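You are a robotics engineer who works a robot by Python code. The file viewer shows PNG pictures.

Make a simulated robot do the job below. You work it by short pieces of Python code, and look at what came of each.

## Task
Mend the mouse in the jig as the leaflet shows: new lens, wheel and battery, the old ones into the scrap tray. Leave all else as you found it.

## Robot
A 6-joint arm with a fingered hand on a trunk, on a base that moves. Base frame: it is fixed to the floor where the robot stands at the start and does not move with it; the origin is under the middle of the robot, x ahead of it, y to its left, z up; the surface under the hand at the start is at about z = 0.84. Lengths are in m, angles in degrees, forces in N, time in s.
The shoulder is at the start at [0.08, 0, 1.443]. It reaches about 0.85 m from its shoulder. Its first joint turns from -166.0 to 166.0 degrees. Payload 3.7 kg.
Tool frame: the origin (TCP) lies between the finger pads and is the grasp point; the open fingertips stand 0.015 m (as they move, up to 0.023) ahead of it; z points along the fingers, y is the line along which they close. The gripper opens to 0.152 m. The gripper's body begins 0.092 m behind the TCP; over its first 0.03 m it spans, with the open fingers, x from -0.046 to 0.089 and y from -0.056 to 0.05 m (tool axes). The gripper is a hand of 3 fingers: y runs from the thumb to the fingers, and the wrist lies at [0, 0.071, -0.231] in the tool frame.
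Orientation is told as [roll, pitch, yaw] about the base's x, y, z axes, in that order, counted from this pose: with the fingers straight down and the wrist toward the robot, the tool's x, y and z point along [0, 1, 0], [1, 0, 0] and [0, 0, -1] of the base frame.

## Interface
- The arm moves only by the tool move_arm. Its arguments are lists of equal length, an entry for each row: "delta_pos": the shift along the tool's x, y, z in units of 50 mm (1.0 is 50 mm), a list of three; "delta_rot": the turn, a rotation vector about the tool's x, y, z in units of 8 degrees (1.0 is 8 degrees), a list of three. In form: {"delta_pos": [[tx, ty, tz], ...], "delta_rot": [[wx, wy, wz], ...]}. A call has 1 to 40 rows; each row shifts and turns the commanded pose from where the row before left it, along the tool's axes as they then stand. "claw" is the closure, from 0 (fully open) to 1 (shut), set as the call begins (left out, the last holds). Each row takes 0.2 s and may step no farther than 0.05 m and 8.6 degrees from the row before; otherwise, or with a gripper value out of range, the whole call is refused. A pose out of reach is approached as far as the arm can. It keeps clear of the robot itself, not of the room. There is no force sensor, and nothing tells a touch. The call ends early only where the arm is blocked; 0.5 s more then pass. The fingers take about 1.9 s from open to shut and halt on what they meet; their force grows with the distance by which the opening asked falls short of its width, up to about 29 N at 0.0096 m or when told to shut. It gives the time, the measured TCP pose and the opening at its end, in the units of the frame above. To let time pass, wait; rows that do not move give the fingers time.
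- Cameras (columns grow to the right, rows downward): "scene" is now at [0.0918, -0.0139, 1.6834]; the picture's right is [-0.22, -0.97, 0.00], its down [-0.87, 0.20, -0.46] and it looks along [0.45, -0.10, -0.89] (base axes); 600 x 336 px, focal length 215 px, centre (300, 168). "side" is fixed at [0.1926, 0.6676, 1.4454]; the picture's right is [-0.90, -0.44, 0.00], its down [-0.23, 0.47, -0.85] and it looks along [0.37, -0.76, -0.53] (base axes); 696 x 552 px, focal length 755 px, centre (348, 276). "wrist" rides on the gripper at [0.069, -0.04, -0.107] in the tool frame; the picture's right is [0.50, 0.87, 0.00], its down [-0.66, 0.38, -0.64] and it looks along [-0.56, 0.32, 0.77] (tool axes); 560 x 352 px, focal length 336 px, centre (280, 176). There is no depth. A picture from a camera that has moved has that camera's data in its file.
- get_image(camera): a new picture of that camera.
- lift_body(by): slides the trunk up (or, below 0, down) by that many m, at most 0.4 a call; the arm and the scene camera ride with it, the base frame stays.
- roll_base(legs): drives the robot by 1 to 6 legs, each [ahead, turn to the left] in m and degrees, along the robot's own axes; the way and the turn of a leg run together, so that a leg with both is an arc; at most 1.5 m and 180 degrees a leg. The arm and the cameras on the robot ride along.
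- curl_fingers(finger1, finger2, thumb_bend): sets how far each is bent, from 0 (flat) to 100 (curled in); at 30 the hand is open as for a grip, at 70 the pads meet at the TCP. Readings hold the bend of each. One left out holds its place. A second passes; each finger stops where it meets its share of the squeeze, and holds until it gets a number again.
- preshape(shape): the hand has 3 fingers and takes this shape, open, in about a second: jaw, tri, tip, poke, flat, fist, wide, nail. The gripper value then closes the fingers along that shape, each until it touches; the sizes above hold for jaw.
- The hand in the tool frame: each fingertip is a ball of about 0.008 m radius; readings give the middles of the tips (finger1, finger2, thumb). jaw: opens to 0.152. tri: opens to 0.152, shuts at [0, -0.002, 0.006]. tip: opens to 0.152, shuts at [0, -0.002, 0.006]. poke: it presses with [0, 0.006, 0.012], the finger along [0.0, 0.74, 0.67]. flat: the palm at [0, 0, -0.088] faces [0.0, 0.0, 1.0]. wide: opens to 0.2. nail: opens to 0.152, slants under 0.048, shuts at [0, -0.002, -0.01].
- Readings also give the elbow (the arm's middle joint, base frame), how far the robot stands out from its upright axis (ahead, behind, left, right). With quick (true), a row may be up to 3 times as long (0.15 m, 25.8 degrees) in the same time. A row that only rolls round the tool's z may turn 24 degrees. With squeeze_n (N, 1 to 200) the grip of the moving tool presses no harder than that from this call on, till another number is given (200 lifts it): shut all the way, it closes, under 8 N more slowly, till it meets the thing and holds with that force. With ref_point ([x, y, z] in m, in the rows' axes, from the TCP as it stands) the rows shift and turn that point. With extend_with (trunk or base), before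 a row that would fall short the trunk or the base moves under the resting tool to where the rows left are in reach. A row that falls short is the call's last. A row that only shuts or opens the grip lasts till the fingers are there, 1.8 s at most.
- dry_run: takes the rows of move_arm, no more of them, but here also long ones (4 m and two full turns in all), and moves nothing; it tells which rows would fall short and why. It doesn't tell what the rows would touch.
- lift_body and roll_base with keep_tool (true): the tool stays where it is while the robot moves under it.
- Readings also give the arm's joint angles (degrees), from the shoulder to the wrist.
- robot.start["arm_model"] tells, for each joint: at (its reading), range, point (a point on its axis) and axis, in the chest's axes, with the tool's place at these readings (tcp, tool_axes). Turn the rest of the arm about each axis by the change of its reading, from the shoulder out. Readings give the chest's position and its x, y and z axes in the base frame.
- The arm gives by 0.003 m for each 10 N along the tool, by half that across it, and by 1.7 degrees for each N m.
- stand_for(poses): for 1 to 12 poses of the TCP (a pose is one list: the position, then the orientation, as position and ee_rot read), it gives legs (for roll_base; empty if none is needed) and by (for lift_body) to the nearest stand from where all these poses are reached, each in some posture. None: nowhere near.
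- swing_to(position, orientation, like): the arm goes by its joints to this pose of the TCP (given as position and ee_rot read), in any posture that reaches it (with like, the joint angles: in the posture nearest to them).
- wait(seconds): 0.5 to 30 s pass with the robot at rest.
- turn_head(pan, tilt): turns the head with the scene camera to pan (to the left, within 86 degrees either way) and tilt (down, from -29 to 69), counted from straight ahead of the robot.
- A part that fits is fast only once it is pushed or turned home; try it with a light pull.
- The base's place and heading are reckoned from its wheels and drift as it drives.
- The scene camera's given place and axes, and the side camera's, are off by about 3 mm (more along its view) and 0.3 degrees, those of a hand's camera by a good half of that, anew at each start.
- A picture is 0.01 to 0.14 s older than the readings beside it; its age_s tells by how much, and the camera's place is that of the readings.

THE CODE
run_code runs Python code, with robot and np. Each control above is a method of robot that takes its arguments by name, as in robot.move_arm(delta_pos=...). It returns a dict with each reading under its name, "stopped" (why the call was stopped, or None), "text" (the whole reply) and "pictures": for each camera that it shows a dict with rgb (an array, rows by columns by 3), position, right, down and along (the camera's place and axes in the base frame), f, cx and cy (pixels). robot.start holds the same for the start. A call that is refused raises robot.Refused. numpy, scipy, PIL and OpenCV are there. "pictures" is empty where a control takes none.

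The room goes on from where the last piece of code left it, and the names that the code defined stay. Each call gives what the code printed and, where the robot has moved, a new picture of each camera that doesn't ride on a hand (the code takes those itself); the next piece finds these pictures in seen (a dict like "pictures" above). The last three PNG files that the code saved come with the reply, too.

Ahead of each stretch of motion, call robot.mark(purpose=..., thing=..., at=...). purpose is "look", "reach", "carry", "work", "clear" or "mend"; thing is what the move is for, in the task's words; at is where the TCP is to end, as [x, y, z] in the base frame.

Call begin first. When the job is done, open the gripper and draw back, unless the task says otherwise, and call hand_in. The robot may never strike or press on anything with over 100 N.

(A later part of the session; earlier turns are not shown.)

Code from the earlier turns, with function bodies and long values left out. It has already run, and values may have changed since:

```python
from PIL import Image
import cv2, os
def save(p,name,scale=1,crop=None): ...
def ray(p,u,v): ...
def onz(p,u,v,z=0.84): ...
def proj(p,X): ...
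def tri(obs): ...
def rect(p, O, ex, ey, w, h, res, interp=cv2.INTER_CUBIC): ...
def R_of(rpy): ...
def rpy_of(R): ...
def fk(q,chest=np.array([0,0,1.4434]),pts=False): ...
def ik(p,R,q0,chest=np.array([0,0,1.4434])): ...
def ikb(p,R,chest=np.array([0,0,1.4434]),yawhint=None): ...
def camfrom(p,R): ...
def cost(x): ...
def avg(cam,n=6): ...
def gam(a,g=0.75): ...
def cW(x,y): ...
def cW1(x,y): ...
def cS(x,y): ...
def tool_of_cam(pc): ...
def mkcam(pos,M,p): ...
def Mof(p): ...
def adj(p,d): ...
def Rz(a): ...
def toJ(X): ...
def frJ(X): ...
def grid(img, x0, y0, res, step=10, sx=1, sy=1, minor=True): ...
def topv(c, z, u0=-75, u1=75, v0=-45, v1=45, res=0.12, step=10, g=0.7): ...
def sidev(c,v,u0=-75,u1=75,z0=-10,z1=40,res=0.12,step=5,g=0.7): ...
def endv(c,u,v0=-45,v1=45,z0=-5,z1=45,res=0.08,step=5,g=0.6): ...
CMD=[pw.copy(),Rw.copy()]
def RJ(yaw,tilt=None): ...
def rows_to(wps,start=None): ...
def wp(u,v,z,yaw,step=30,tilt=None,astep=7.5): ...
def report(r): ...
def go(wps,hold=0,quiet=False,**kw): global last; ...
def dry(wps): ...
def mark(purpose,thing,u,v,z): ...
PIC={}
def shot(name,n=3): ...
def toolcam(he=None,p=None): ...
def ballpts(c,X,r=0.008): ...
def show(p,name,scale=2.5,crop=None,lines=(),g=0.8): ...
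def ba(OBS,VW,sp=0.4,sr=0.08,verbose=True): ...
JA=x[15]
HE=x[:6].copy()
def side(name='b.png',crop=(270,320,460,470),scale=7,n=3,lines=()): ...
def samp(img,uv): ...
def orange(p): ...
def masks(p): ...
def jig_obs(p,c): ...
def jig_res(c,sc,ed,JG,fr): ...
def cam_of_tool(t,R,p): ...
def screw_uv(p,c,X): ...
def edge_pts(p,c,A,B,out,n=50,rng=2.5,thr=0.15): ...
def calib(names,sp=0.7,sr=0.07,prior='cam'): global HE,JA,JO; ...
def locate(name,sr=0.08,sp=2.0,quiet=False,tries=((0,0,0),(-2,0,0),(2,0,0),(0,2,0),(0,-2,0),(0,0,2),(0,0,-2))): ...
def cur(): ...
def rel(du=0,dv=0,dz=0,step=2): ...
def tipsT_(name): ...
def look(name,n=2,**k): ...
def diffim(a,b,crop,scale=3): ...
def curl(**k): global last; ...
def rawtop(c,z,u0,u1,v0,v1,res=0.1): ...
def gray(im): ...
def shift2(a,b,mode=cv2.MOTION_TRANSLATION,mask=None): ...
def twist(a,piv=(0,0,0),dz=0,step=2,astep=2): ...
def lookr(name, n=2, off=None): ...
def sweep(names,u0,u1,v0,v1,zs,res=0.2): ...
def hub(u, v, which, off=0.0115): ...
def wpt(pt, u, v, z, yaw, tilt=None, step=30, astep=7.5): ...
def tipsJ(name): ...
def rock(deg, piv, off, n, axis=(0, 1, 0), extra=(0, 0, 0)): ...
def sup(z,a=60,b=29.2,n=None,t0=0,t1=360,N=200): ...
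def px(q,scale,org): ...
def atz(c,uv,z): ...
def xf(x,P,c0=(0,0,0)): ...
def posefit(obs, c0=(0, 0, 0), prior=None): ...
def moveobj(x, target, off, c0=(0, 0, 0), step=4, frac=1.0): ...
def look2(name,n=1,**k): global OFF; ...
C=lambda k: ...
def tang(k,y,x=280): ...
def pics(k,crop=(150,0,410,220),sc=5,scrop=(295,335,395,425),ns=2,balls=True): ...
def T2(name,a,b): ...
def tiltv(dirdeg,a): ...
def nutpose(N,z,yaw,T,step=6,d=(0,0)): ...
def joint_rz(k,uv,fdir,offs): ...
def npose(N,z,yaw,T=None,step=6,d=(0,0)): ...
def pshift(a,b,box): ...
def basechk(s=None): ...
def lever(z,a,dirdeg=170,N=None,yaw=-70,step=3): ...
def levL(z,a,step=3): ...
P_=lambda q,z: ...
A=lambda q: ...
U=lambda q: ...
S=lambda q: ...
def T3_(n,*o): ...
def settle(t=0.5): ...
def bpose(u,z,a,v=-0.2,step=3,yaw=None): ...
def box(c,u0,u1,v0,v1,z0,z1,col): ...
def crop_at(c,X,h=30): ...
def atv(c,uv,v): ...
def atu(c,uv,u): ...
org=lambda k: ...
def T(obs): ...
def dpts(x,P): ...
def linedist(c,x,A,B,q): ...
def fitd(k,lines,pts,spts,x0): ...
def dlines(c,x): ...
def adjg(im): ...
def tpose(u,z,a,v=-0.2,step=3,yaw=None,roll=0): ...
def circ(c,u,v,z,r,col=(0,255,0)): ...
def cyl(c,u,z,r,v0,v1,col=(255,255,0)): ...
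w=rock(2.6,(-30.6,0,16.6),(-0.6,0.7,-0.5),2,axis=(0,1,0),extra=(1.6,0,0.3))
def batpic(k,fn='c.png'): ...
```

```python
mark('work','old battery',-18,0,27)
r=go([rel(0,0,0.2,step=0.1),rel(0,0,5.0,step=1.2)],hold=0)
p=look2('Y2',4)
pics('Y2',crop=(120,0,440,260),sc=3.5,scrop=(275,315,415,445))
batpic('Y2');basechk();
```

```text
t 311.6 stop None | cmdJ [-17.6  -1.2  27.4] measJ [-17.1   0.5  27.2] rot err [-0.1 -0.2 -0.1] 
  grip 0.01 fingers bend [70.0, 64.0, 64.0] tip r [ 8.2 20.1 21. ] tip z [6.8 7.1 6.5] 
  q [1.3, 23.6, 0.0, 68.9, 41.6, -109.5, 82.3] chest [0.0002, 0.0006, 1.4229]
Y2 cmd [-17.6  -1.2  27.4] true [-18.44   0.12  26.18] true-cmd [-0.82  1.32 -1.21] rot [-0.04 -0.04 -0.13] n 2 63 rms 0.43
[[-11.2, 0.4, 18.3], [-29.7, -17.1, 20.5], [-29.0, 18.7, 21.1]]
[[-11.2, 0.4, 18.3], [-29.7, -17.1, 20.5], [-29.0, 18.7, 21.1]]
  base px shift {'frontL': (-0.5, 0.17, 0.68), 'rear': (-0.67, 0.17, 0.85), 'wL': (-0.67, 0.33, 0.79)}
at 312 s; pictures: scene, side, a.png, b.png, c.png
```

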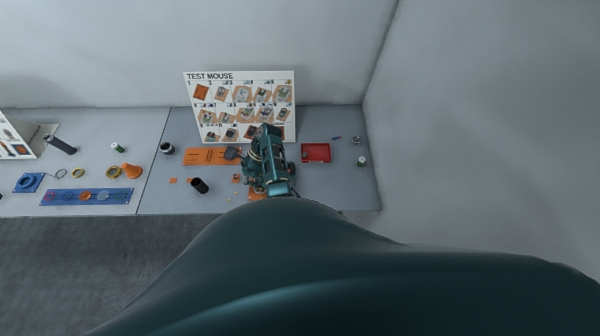

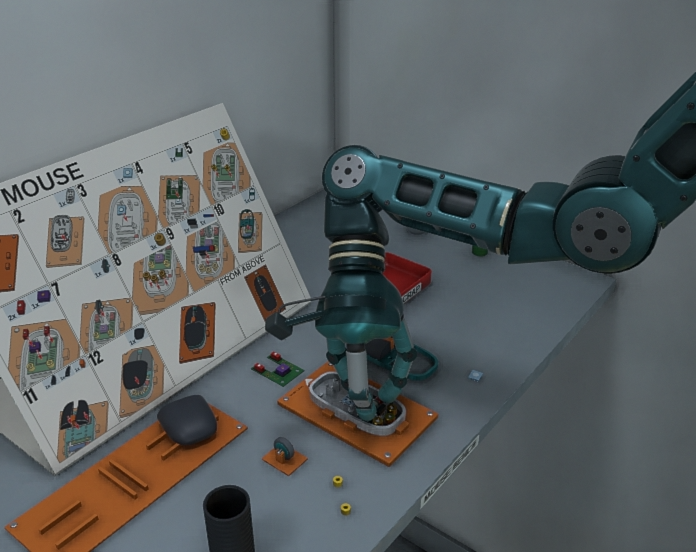

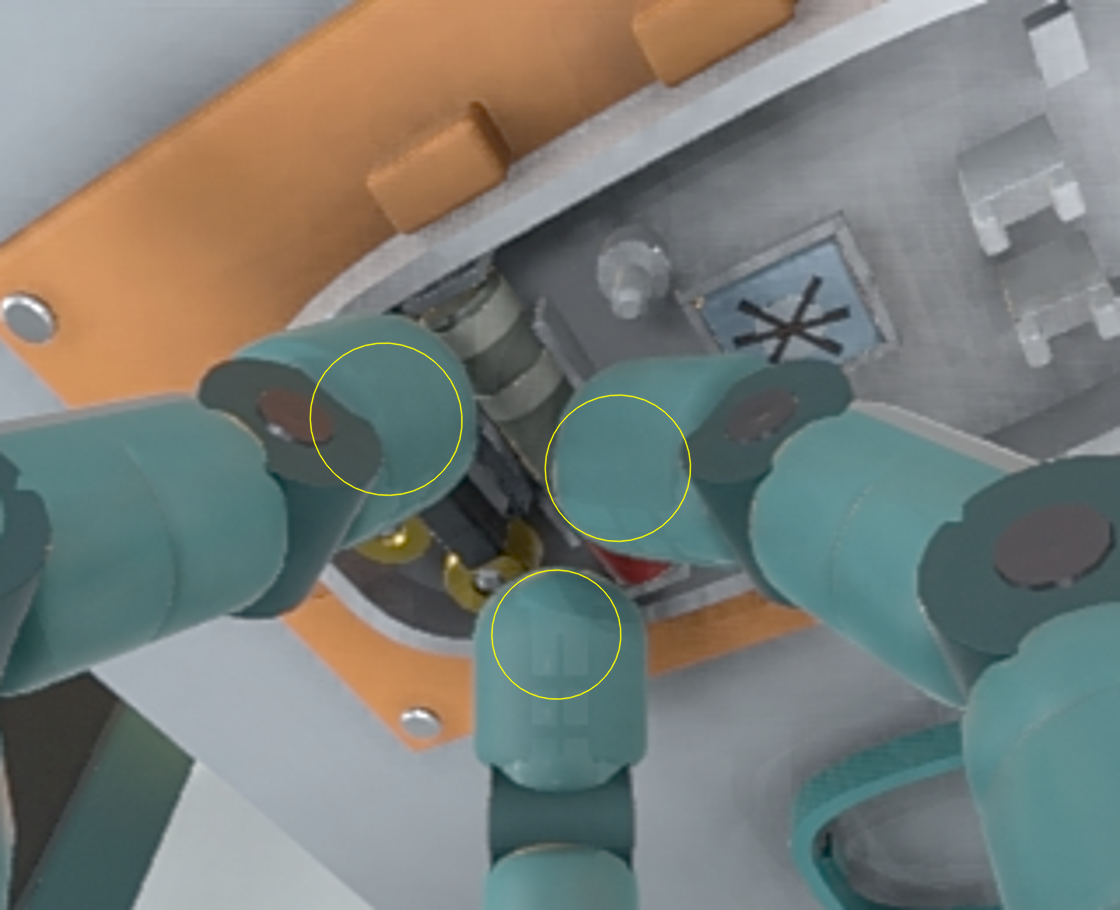

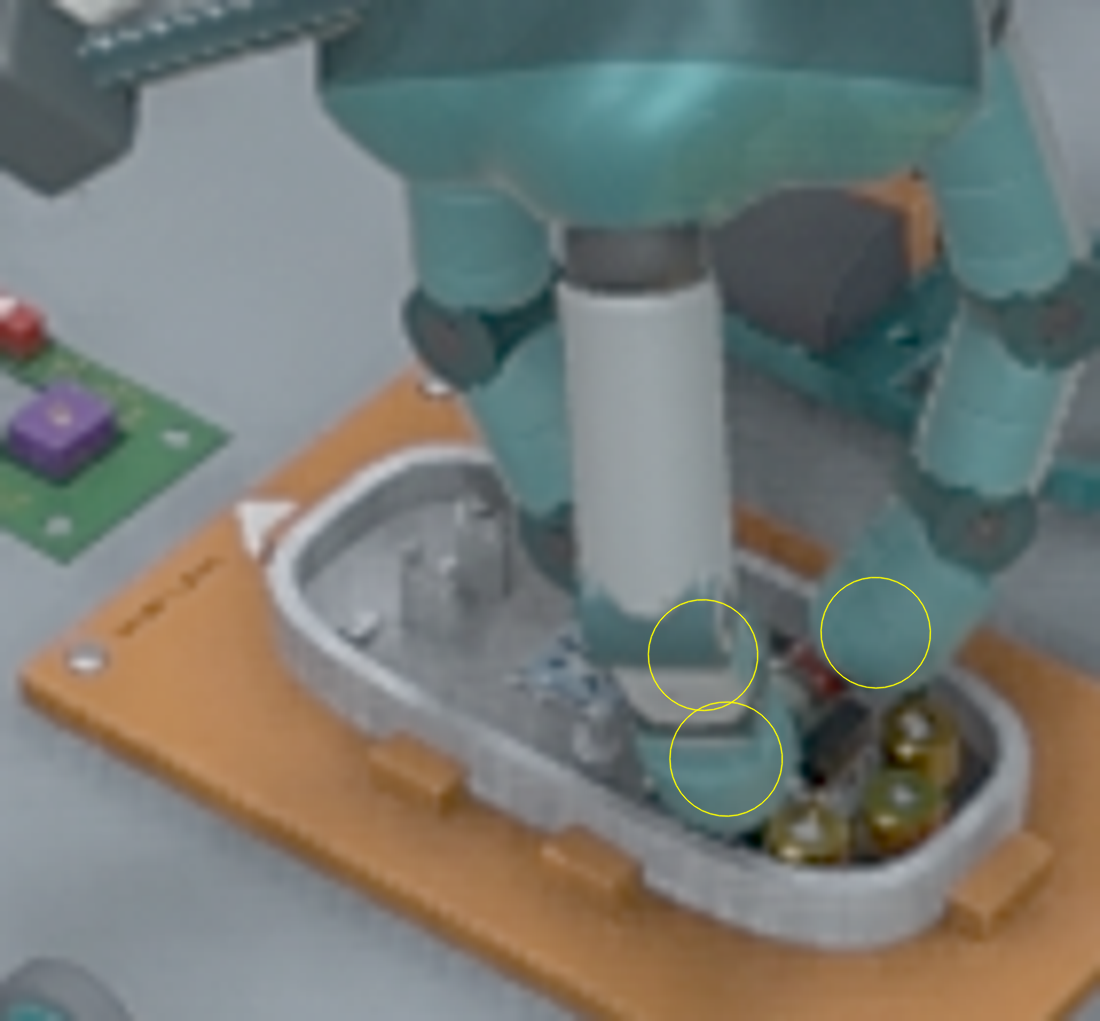

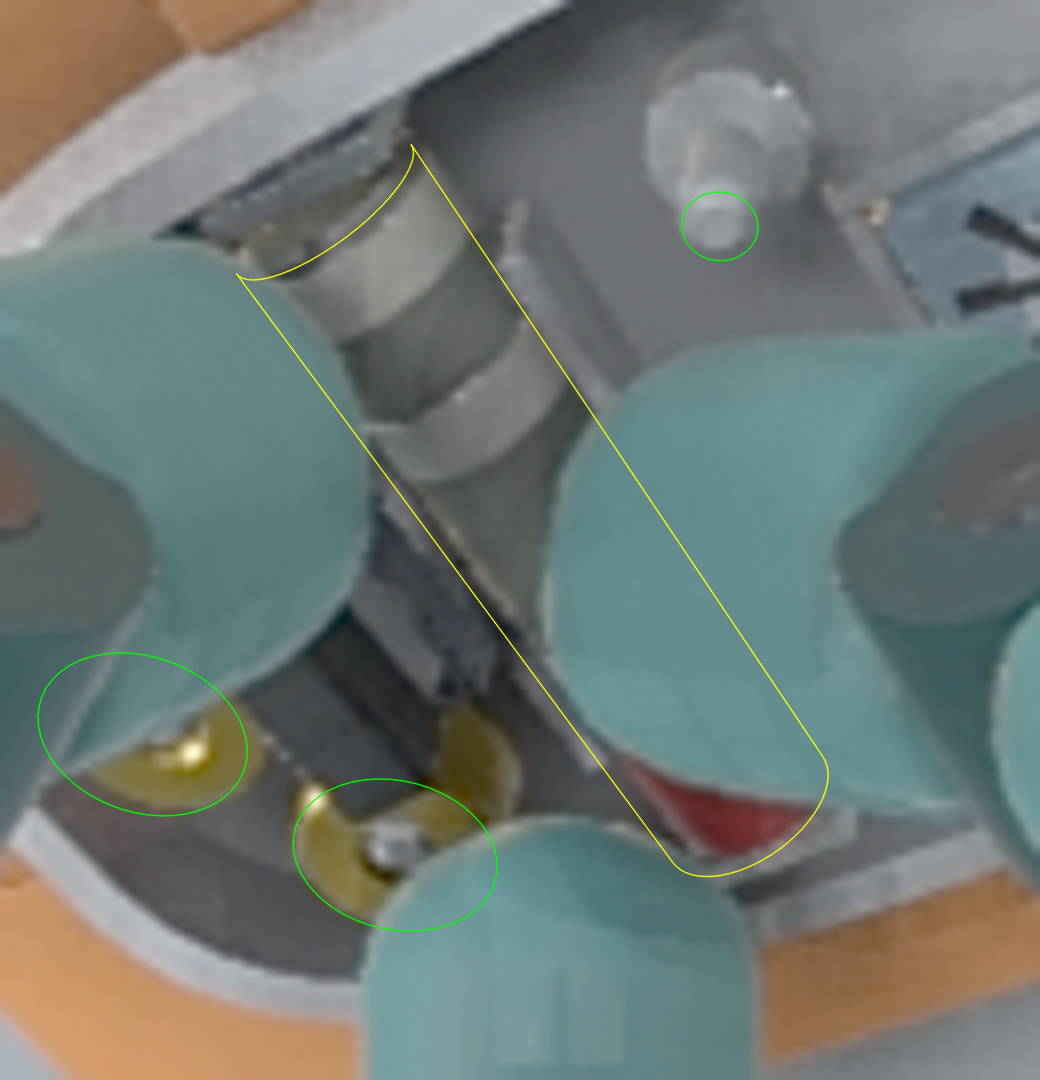

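```python
ks=['V0','V1','V4','X0','X3','X6','X7','Y0','Y2']
ims=[]
for k in ks:
    im=topv(C(k),6.9,-34,-8,-4,28,0.07,50,0.45)
    cv2.putText(im,k,(5,40),0,0.8,(255,255,0),2);ims.append(im)
ims.append(np.zeros_like(ims[0]))
Image.fromarray(np.vstack([np.hstack(ims[:5]),np.hstack(ims[5:])])[::1]).resize((1600,int(1600*2*ims[0].shape[0]/(5*ims[0].shape[1])))).save('a.png')
s=avg('side',10)
show(s,'b.png',4,(0,100,320,470),(),0.8)
```

```text
at 312 s; pictures: a.png, b.png
```

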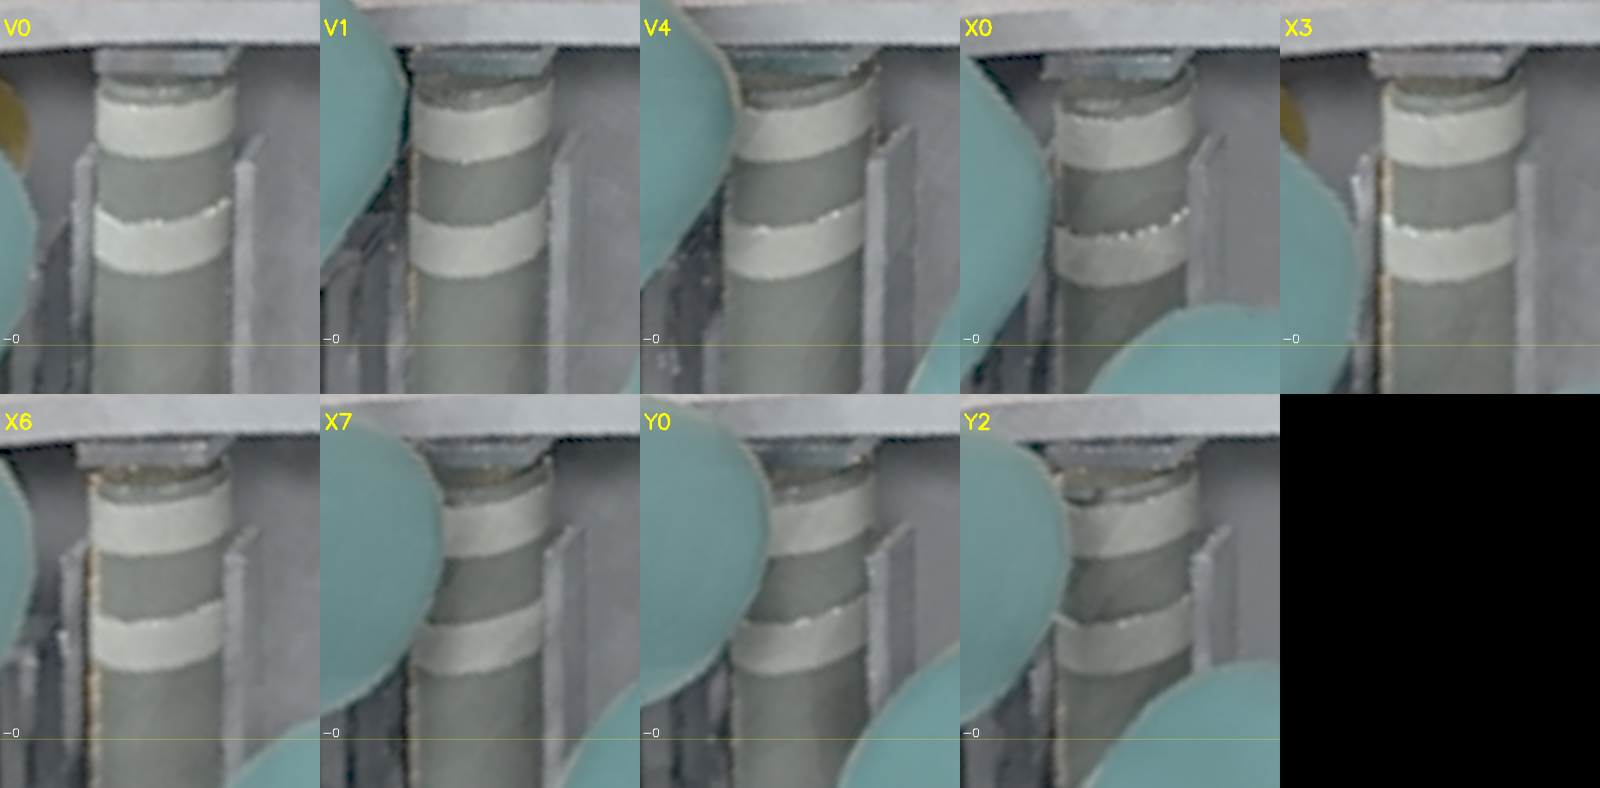

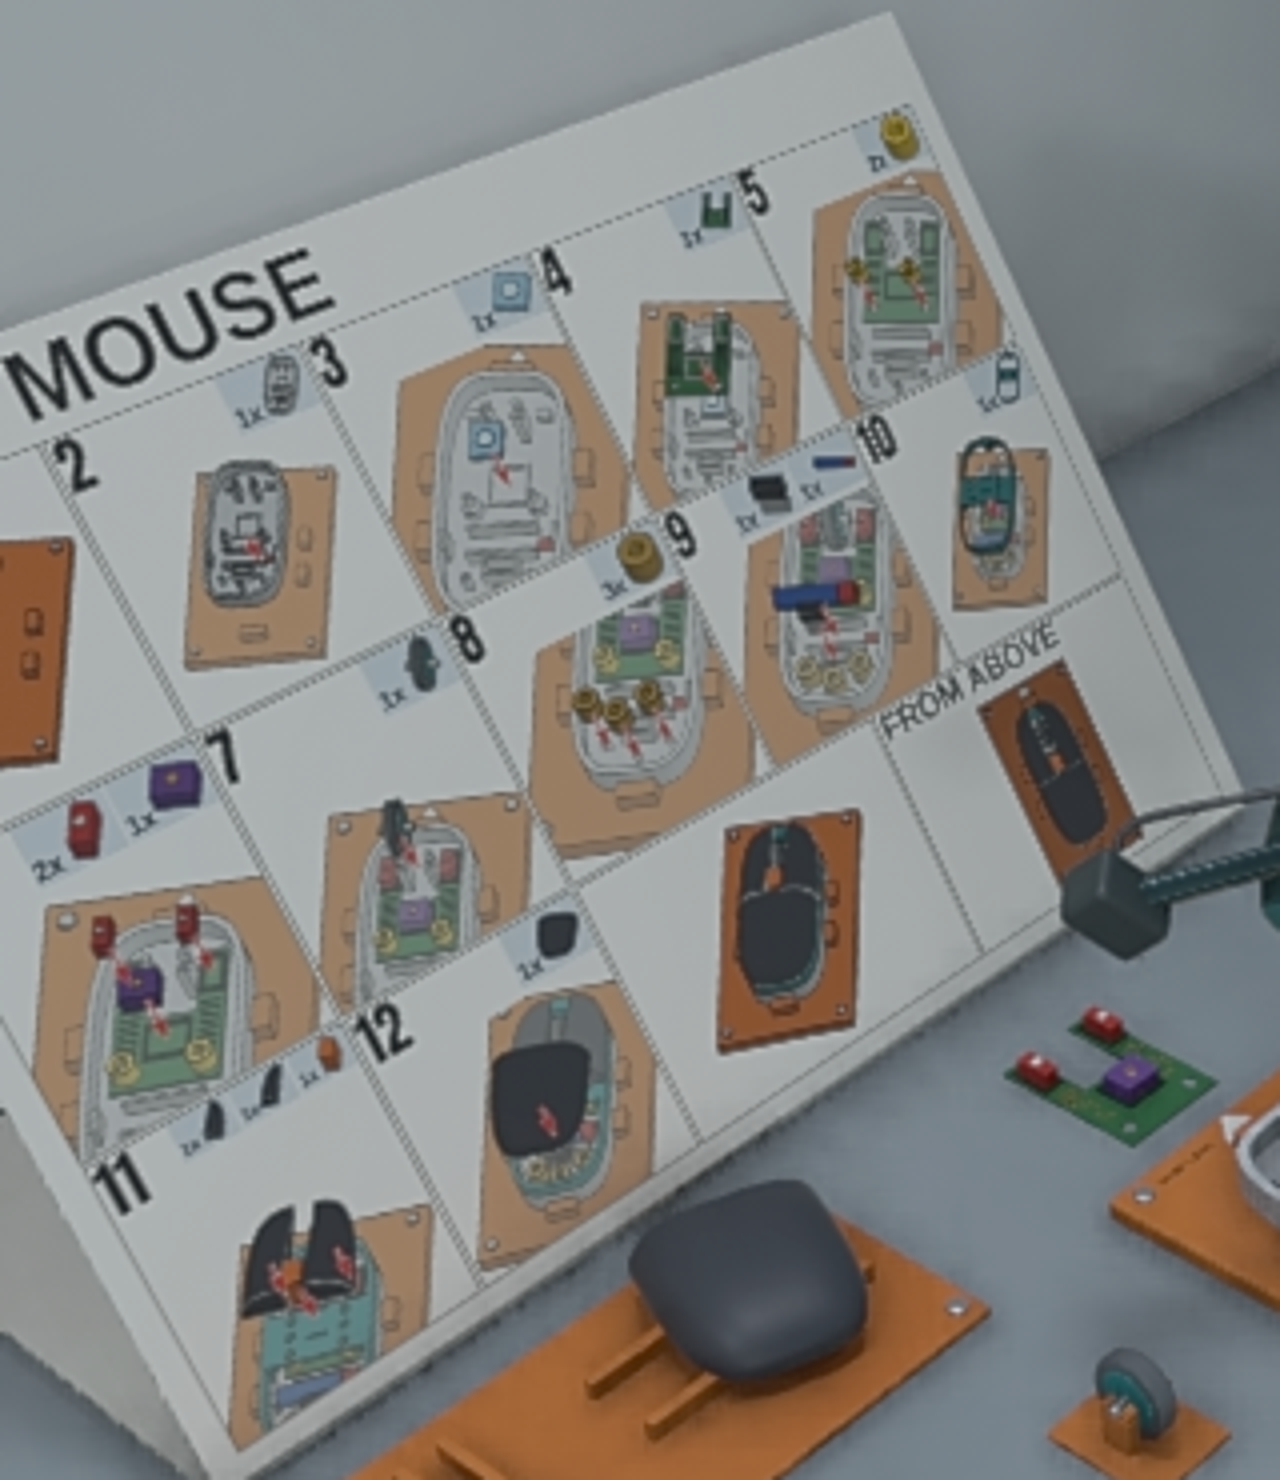

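```python
def tipmask(p):
    im=p['rgb'].astype(float);return ((im[...,1]-im[...,0])/(im.sum(2)+30)>0.06)
def edge_f1(k):
    p=PIC[k];im=cv2.resize(p['rgb'].astype(np.float32),None,fx=4,fy=4,interpolation=cv2.INTER_CUBIC)
    m=(im[...,1]-im[...,0])/(im.sum(2)+30)>0.055
    xs=[]
    for y in range(115*4,150*4):
        x=335*4
        if not m[y,x]: continue
        while m[y,x] and x>0:x-=1
        xs.append((x/4,y/4))
    xs=np.array(xs);xs=xs[xs[:,0]>262];i=np.argsort(xs[:,0])[:8];return xs[i].mean(0).round(1)
tc=toolcam(HE);tc=mkcam(tc['position'],Mof(tc),PIC['Y2'])
for r_ in (16.8,14,12,10,8,6):
    X=np.array([r_*np.cos(np.radians(30)),r_*0.5,6])*1e-3
    b=ballpts(tc,X,0.008);print(r_,b[:,0].min().round(1))
for k in ['X6','X7','X8','X9','Y0','Y1','Y2']: print(k,PIC[k]['read']['bend'],edge_f1(k))
```

```text
16.8 296.1
14 289.6
12 285.0
10 280.4
8 275.9
6 271.5
X6 [66.0, 63.0, 63.0] [295.  119.1]
X7 [66.0, 64.0, 64.0] [294.8 122.1]
X8 [66.0, 64.0, 64.0] [294.8 121.9]
X9 [71.0, 64.0, 64.0] [270.2 134.2]
Y0 [67.0, 64.0, 64.0] [287.3 125. ]
Y1 [69.0, 64.0, 64.0] [279.2 128.6]
Y2 [70.0, 64.0, 64.0] [276.3 135.6]
at 312 s; pictures: none, as the robot has not moved
```

```python
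mark('work','old battery',-14,0,27)
r=curl(finger1=65)
RB=CMD[1].copy()
def rollwp(beta,c=1.2,du=0.5,step=1.0):
    E=np.array([-15.75+du,6.75]);b=np.radians(beta);th=np.radians(45+0.39*(beta-3));ch=(b+th)/2
    P=E+5.1*np.array([-np.cos(b),np.sin(b)])+13.2*np.array([-np.cos(th),np.sin(th)])+c*np.array([np.cos(ch),-np.sin(ch)])
    return (frJ([P[0]+10.9+1.0,-1.5,P[1]+5.35+1.4]),RB,step)
w=[(frJ([-18.3,-1.5,23.6]),RB,2.5),(frJ([-18.1,-1.5,22.5]),RB,1.2)]+[rollwp(b) for b in (3,8,14,20,26)]
print([toJ(x[0]).round(1).tolist() for x in w])
r=go(w)
p=look2('Y3',4)
pics('Y3',crop=(120,0,440,260),sc=3.5,scrop=(275,315,415,445))
batpic('Y3');basechk();
```

```text
t 312.9 stop None | cmdJ [-17.6  -1.2  27.4] measJ [-17.    0.5  27.3] rot err [-0.1 -0.2 -0.1] 
  grip 0.0146 fingers bend [67.0, 64.0, 64.0] tip r [14.1 20.1 21. ] tip z [5.8 7.1 6.5] 
  q [1.3, 23.6, 0.0, 68.9, 41.6, -109.4, 82.3] chest [0.0002, 0.0006, 1.4229]
[[-18.3, -1.5, 23.6], [-18.1, -1.5, 22.5], [-16.7, -1.5, 22.6], [-16.3, -1.5, 23.3], [-15.9, -1.5, 24.1], [-15.4, -1.5, 24.9], [-14.8, -1.5, 25.6]]
t 315.2 stop None | cmdJ [-14.8  -1.5  25.6] measJ [-13.3   1.   26. ] rot err [-0.1 -0.2 -0.2] 
  grip 0.0173 fingers bend [65.0, 63.0, 64.0] tip r [17.  22.2 21. ] tip z [5.8 7.2 6.5] 
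  q [1.4, 24.1, 0.0, 67.6, 41.4, -108.9, 81.8] chest [-0.0004, 0.0007, 1.4229]
Y3 cmd [-14.8  -1.5  25.6] true [-15.61   0.15  24.87] true-cmd [-0.84  1.65 -0.77] rot [-0.03 -0.05 -0.2 ] n 3 65 rms 0.39
[[0.5, -0.5, 16.8], [-28.3, -18.7, 19.3], [-26.2, 18.7, 19.7]]
[[0.5, -0.5, 16.8], [-28.3, -18.7, 19.3], [-26.2, 18.7, 19.7]]
  base px shift {'frontL': (-0.33, 0.17, 0.73), 'rear': (-0.17, -0.17, 0.91), 'wL': (0.0, 0.0, 0.82)}
at 316 s; pictures: scene, side, a.png, b.png, c.png
```

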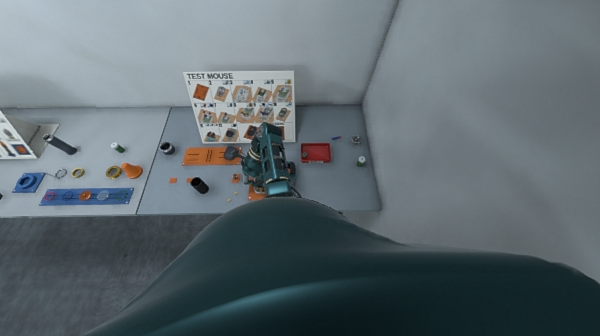

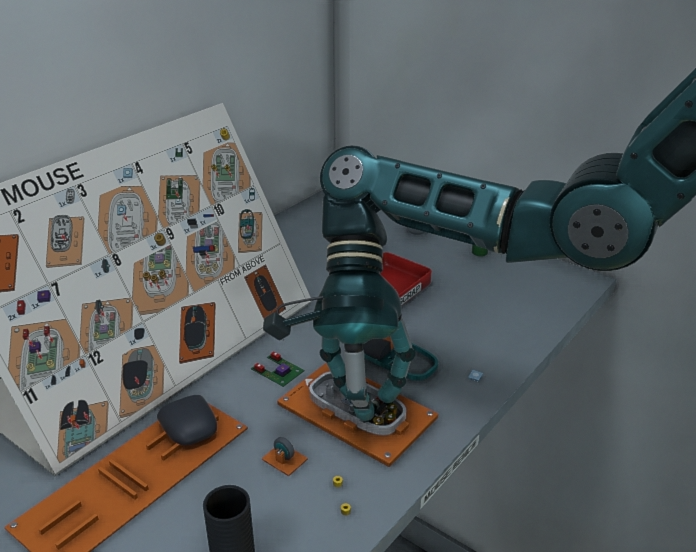

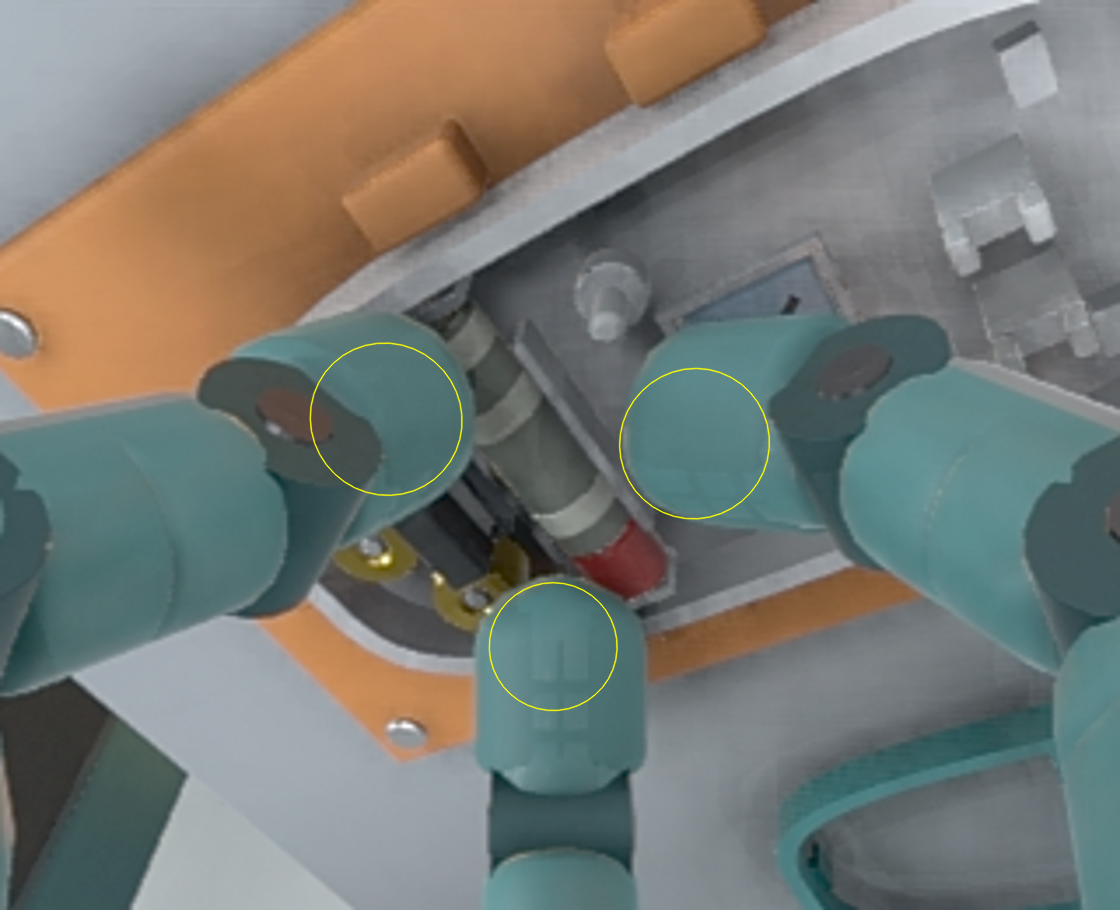

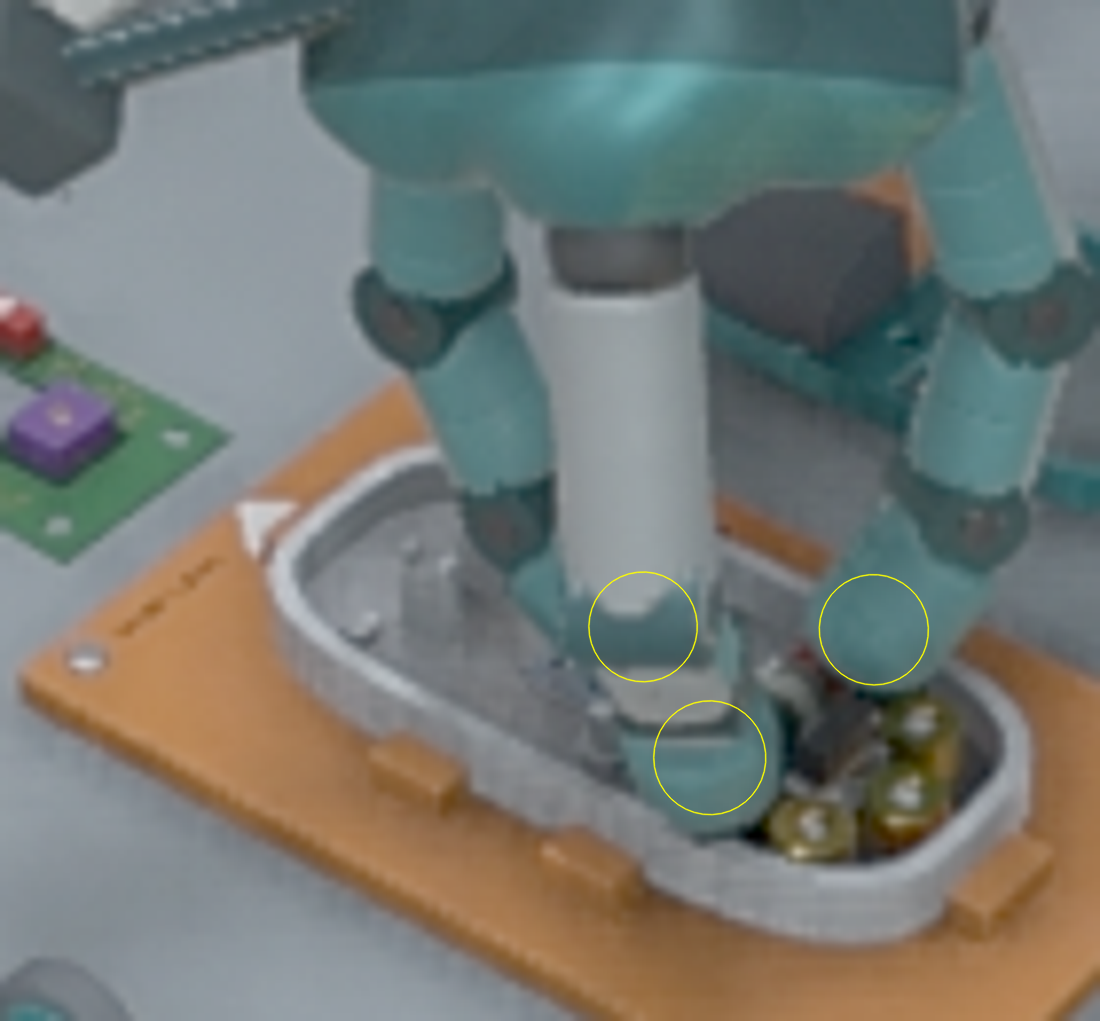

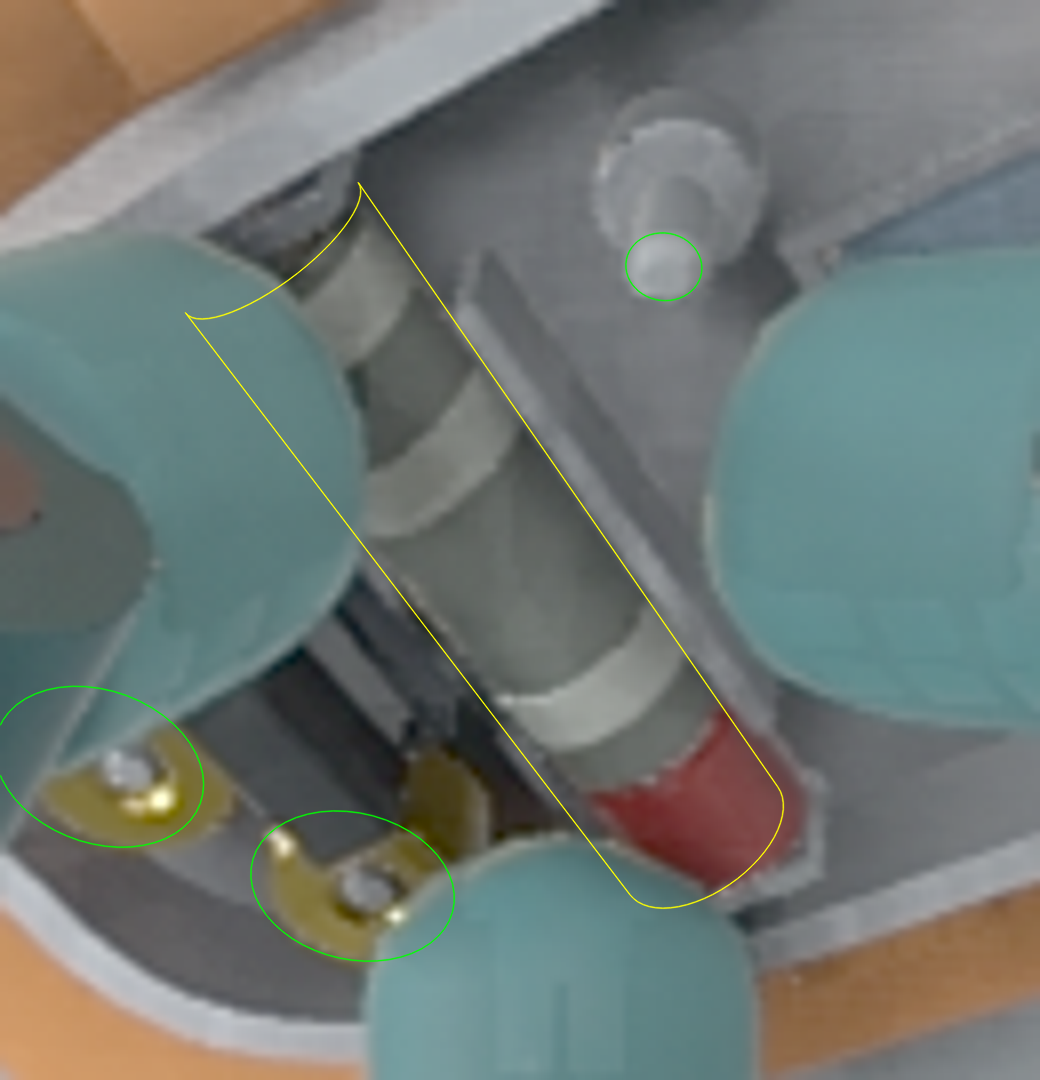

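```python
def rollwp(beta,c=2.6,du=0.9,step=1.0):
    E=np.array([-15.75+du,6.75]);b=np.radians(beta);th=np.radians(45+0.39*(beta-3));ch=(b+th)/2
    P=E+5.1*np.array([-np.cos(b),np.sin(b)])+13.2*np.array([-np.cos(th),np.sin(th)])+c*np.array([np.cos(ch),-np.sin(ch)])
    return (frJ([P[0]+10.9+0.8,-1.6,P[1]+5.35+1.1]),RB,step)
r=go([(frJ([-17.9,-1.6,23.6]),RB,2.0),(frJ([-18.0,-1.6,22.0]),RB,1.6)])
r=curl(finger2=64.6,thumb_bend=64.3)
w=[rollwp(3)]
print([toJ(x[0]).round(1).tolist() for x in w])
r=go(w,hold=1)
p=look2('Y4',3)
a=batpic('Y4',None)
w=[rollwp(b) for b in (8,13,18,23)]
print([toJ(x[0]).round(1).tolist() for x in w])
r=go(w)
p=look2('Y5',3)
b=batpic('Y5',None)
Image.fromarray(np.hstack([a,b])).resize((1600,831)).save('c.png')
pics('Y5',crop=(120,0,440,260),sc=3.5,scrop=(275,315,415,445))
basechk();
```

```text
t 316.9 stop None | cmdJ [-18.   -1.6  22. ] measJ [-17.    0.6  21.7] rot err [-0.  -0.3 -0.1] 
  grip 0.017 fingers bend [65.0, 63.0, 63.0] tip r [17.  21.1 21. ] tip z [5.8 7.2 6.5] 
  q [1.3, 23.7, 0.0, 67.8, 41.4, -108.7, 81.6] chest [-0.0001, 0.0005, 1.4229]
t 317.8 stop None | cmdJ [-18.   -1.6  22. ] measJ [-17.    0.7  22.2] rot err [ 0.3 -0.3 -0. ] 
  grip 0.0166 fingers bend [65.0, 64.0, 65.0] tip r [17.  19.6 19.4] tip z [5.8 6.3 6.3] 
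  q [1.5, 23.7, 0.0, 67.8, 41.7, -108.8, 81.4] chest [-0.0005, 0.0007, 1.4229]
[[-15.2, -1.6, 21.7]]
t 319.0 stop None | cmdJ [-15.2  -1.6  21.7] measJ [-15.9   0.6  22.8] rot err [0.3 0.1 0.1] 
  grip 0.0166 fingers bend [65.0, 64.0, 65.0] tip r [17.  19.6 19.4] tip z [5.8 6.3 6.3] 
  q [1.4, 24.1, 0.0, 66.9, 41.7, -108.7, 81.3] chest [-0.0001, -0.0004, 1.4221]
Y4 cmd [-15.2  -1.6  21.7] true [-18.15   0.62  22.42] true-cmd [-2.95  2.22  0.68] rot [0.08 0.02 0.08] n 2 65 rms 0.48
[[-2.1, 0.0, 14.4], [-28.4, -16.5, 17.4], [-28.2, 17.7, 17.5]]
[[-2.1, 0.0, 14.4], [-28.4, -16.5, 17.4], [-28.2, 17.7, 17.5]]
[[-14.9, -1.6, 22.4], [-14.6, -1.6, 23.0], [-14.2, -1.6, 23.5], [-13.8, -1.6, 24.1]]
t 319.9 stop None | cmdJ [-13.8  -1.6  24.1] measJ [-15.6   0.5  23. ] rot err [0.2 0.2 0. ] 
  grip 0.0166 fingers bend [65.0, 64.0, 65.0] tip r [17.  19.6 18.2] tip z [5.8 6.3 6.5] 
  q [1.5, 24.3, 0.0, 66.7, 41.6, -108.7, 81.4] chest [-0.0001, -0.0003, 1.4221]
Y5 cmd [-13.8  -1.6  24.1] true [-17.86   0.53  22.68] true-cmd [-4.08  2.13 -1.43] rot [0.02 0.04 0.06] n 2 63 rms 0.42
[[-1.8, -0.1, 14.6], [-28.1, -16.6, 17.7], [-27.3, 16.5, 17.4]]
[[-1.8, -0.1, 14.6], [-28.1, -16.6, 17.7], [-27.3, 16.5, 17.4]]
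  base px shift {'frontL': (-0.33, 0.17, 0.72), 'rear': (-0.33, 0.0, 0.91), 'wL': (0.0, 0.0, 0.8)}
at 320 s; pictures: scene, side, c.png, a.png, b.png
```

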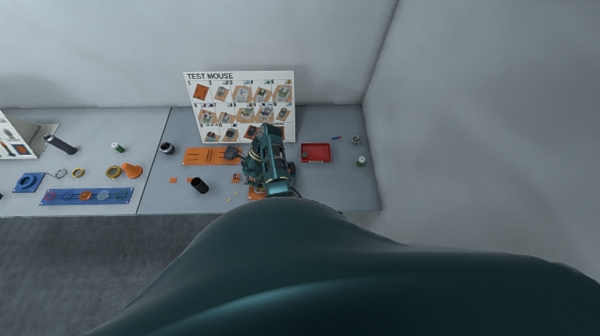

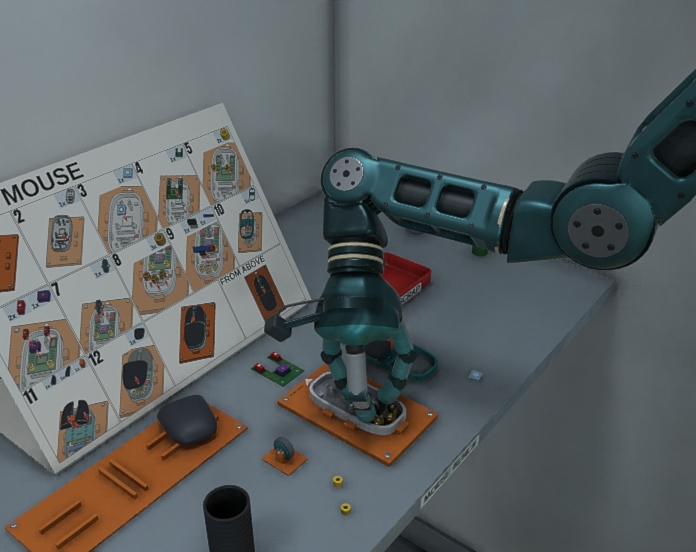

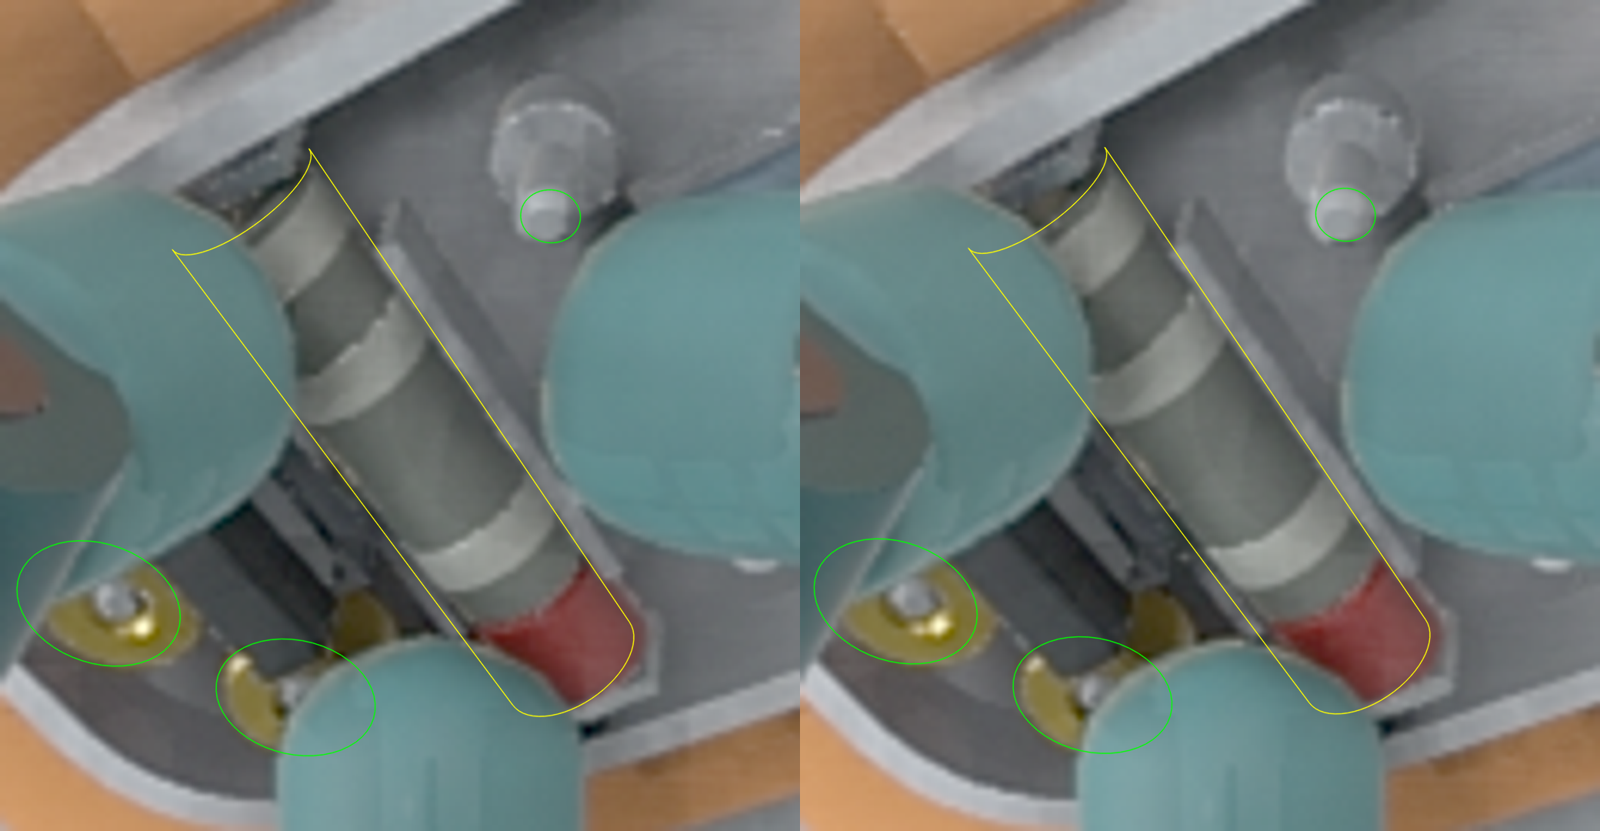

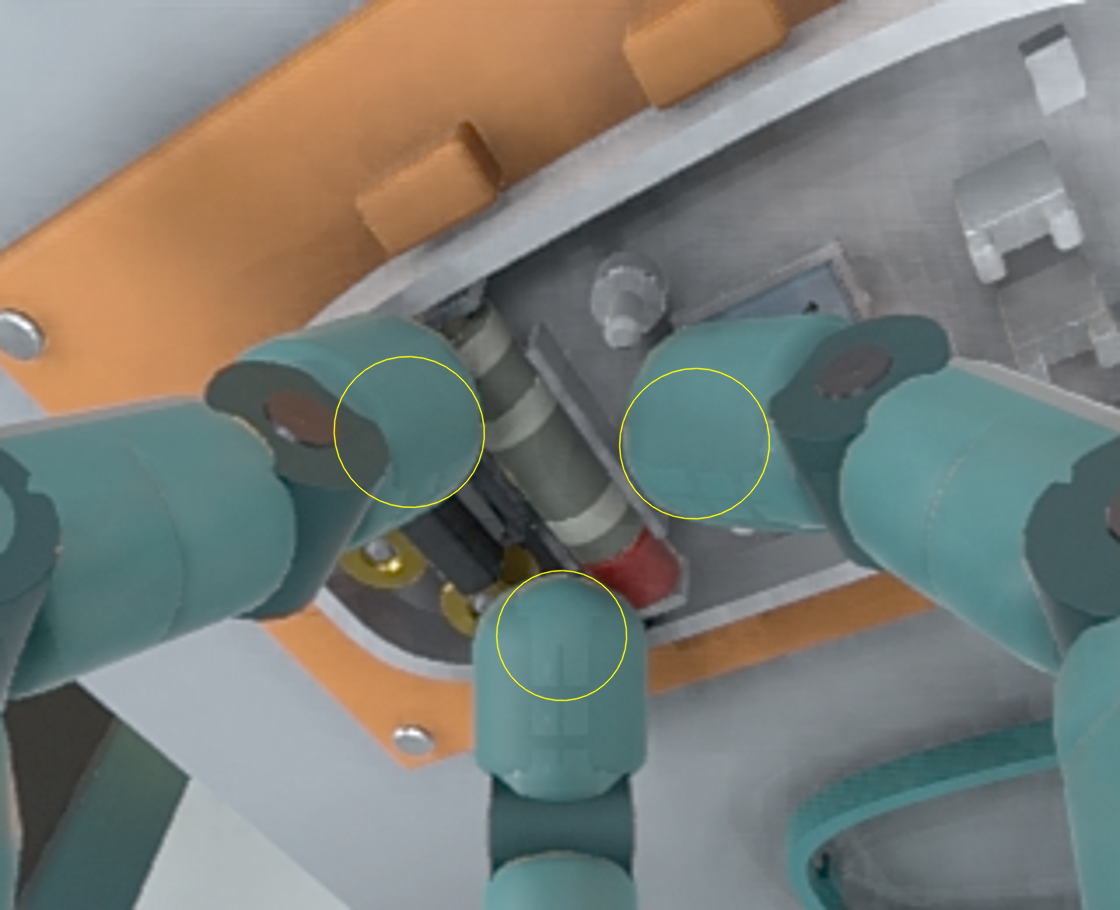

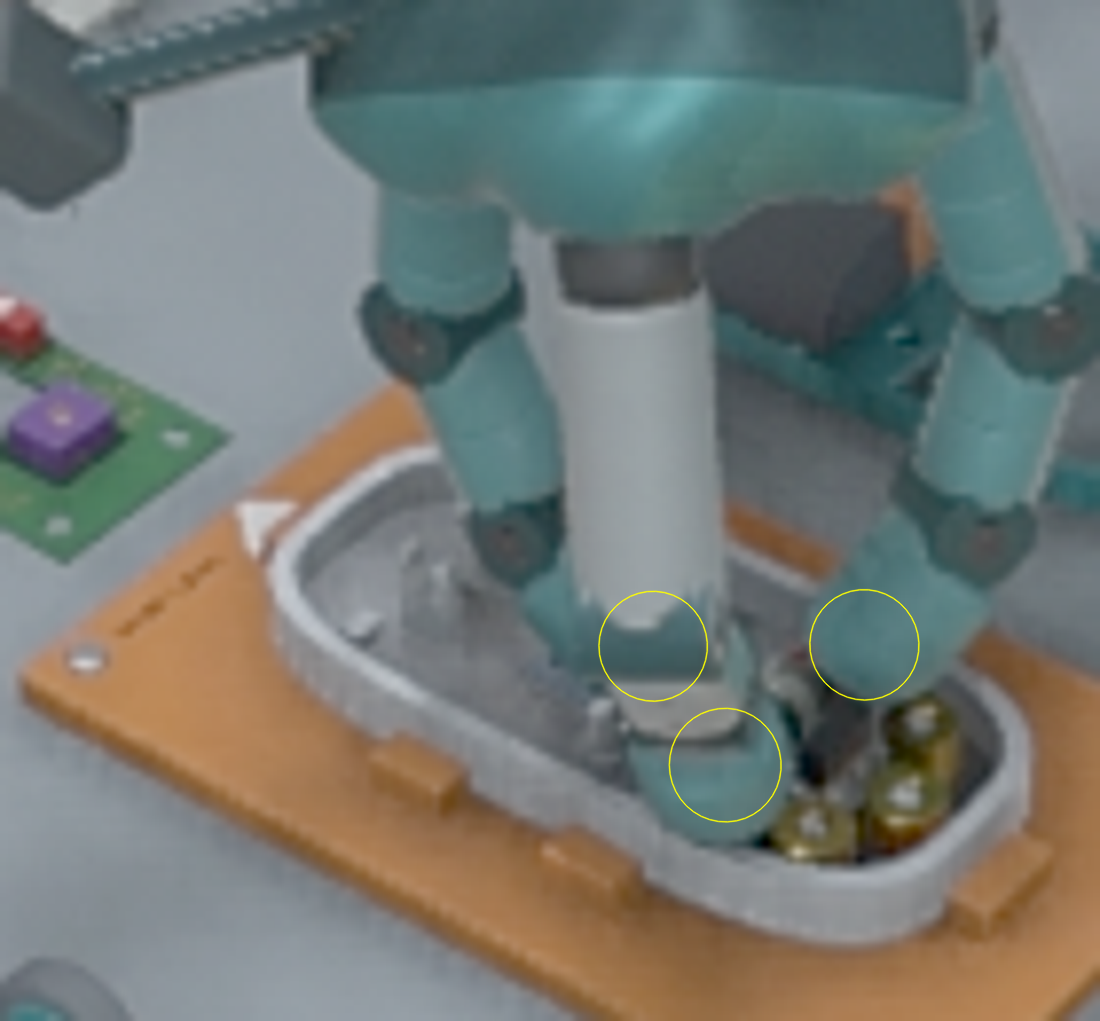

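```python
ks=['V0','V1','V4','V7','V9','W2','X3','X7','X8','X9','Y0','Y2','Y3','Y4','Y5']
ims=[]
for k in ks:
    im=topv(C(k),6.75,-30,-6,2,27,0.075,100,0.5)
    cv2.putText(im,k,(5,30),0,0.8,(255,255,0),2);ims.append(im)
Image.fromarray(np.vstack([np.hstack(ims[i:i+5]) for i in (0,5,10)])).save('a.png')
ims=[]
for k in ks:
    im=topv(C(k),6.75,-30,-6,-26,-1,0.075,100,0.5)
    cv2.putText(im,k,(5,30),0,0.8,(255,255,0),2);ims.append(im)
Image.fromarray(np.vstack([np.hstack(ims[i:i+5]) for i in (0,5,10)])).save('b.png')
```

```text
at 320 s; pictures: a.png, b.png
```

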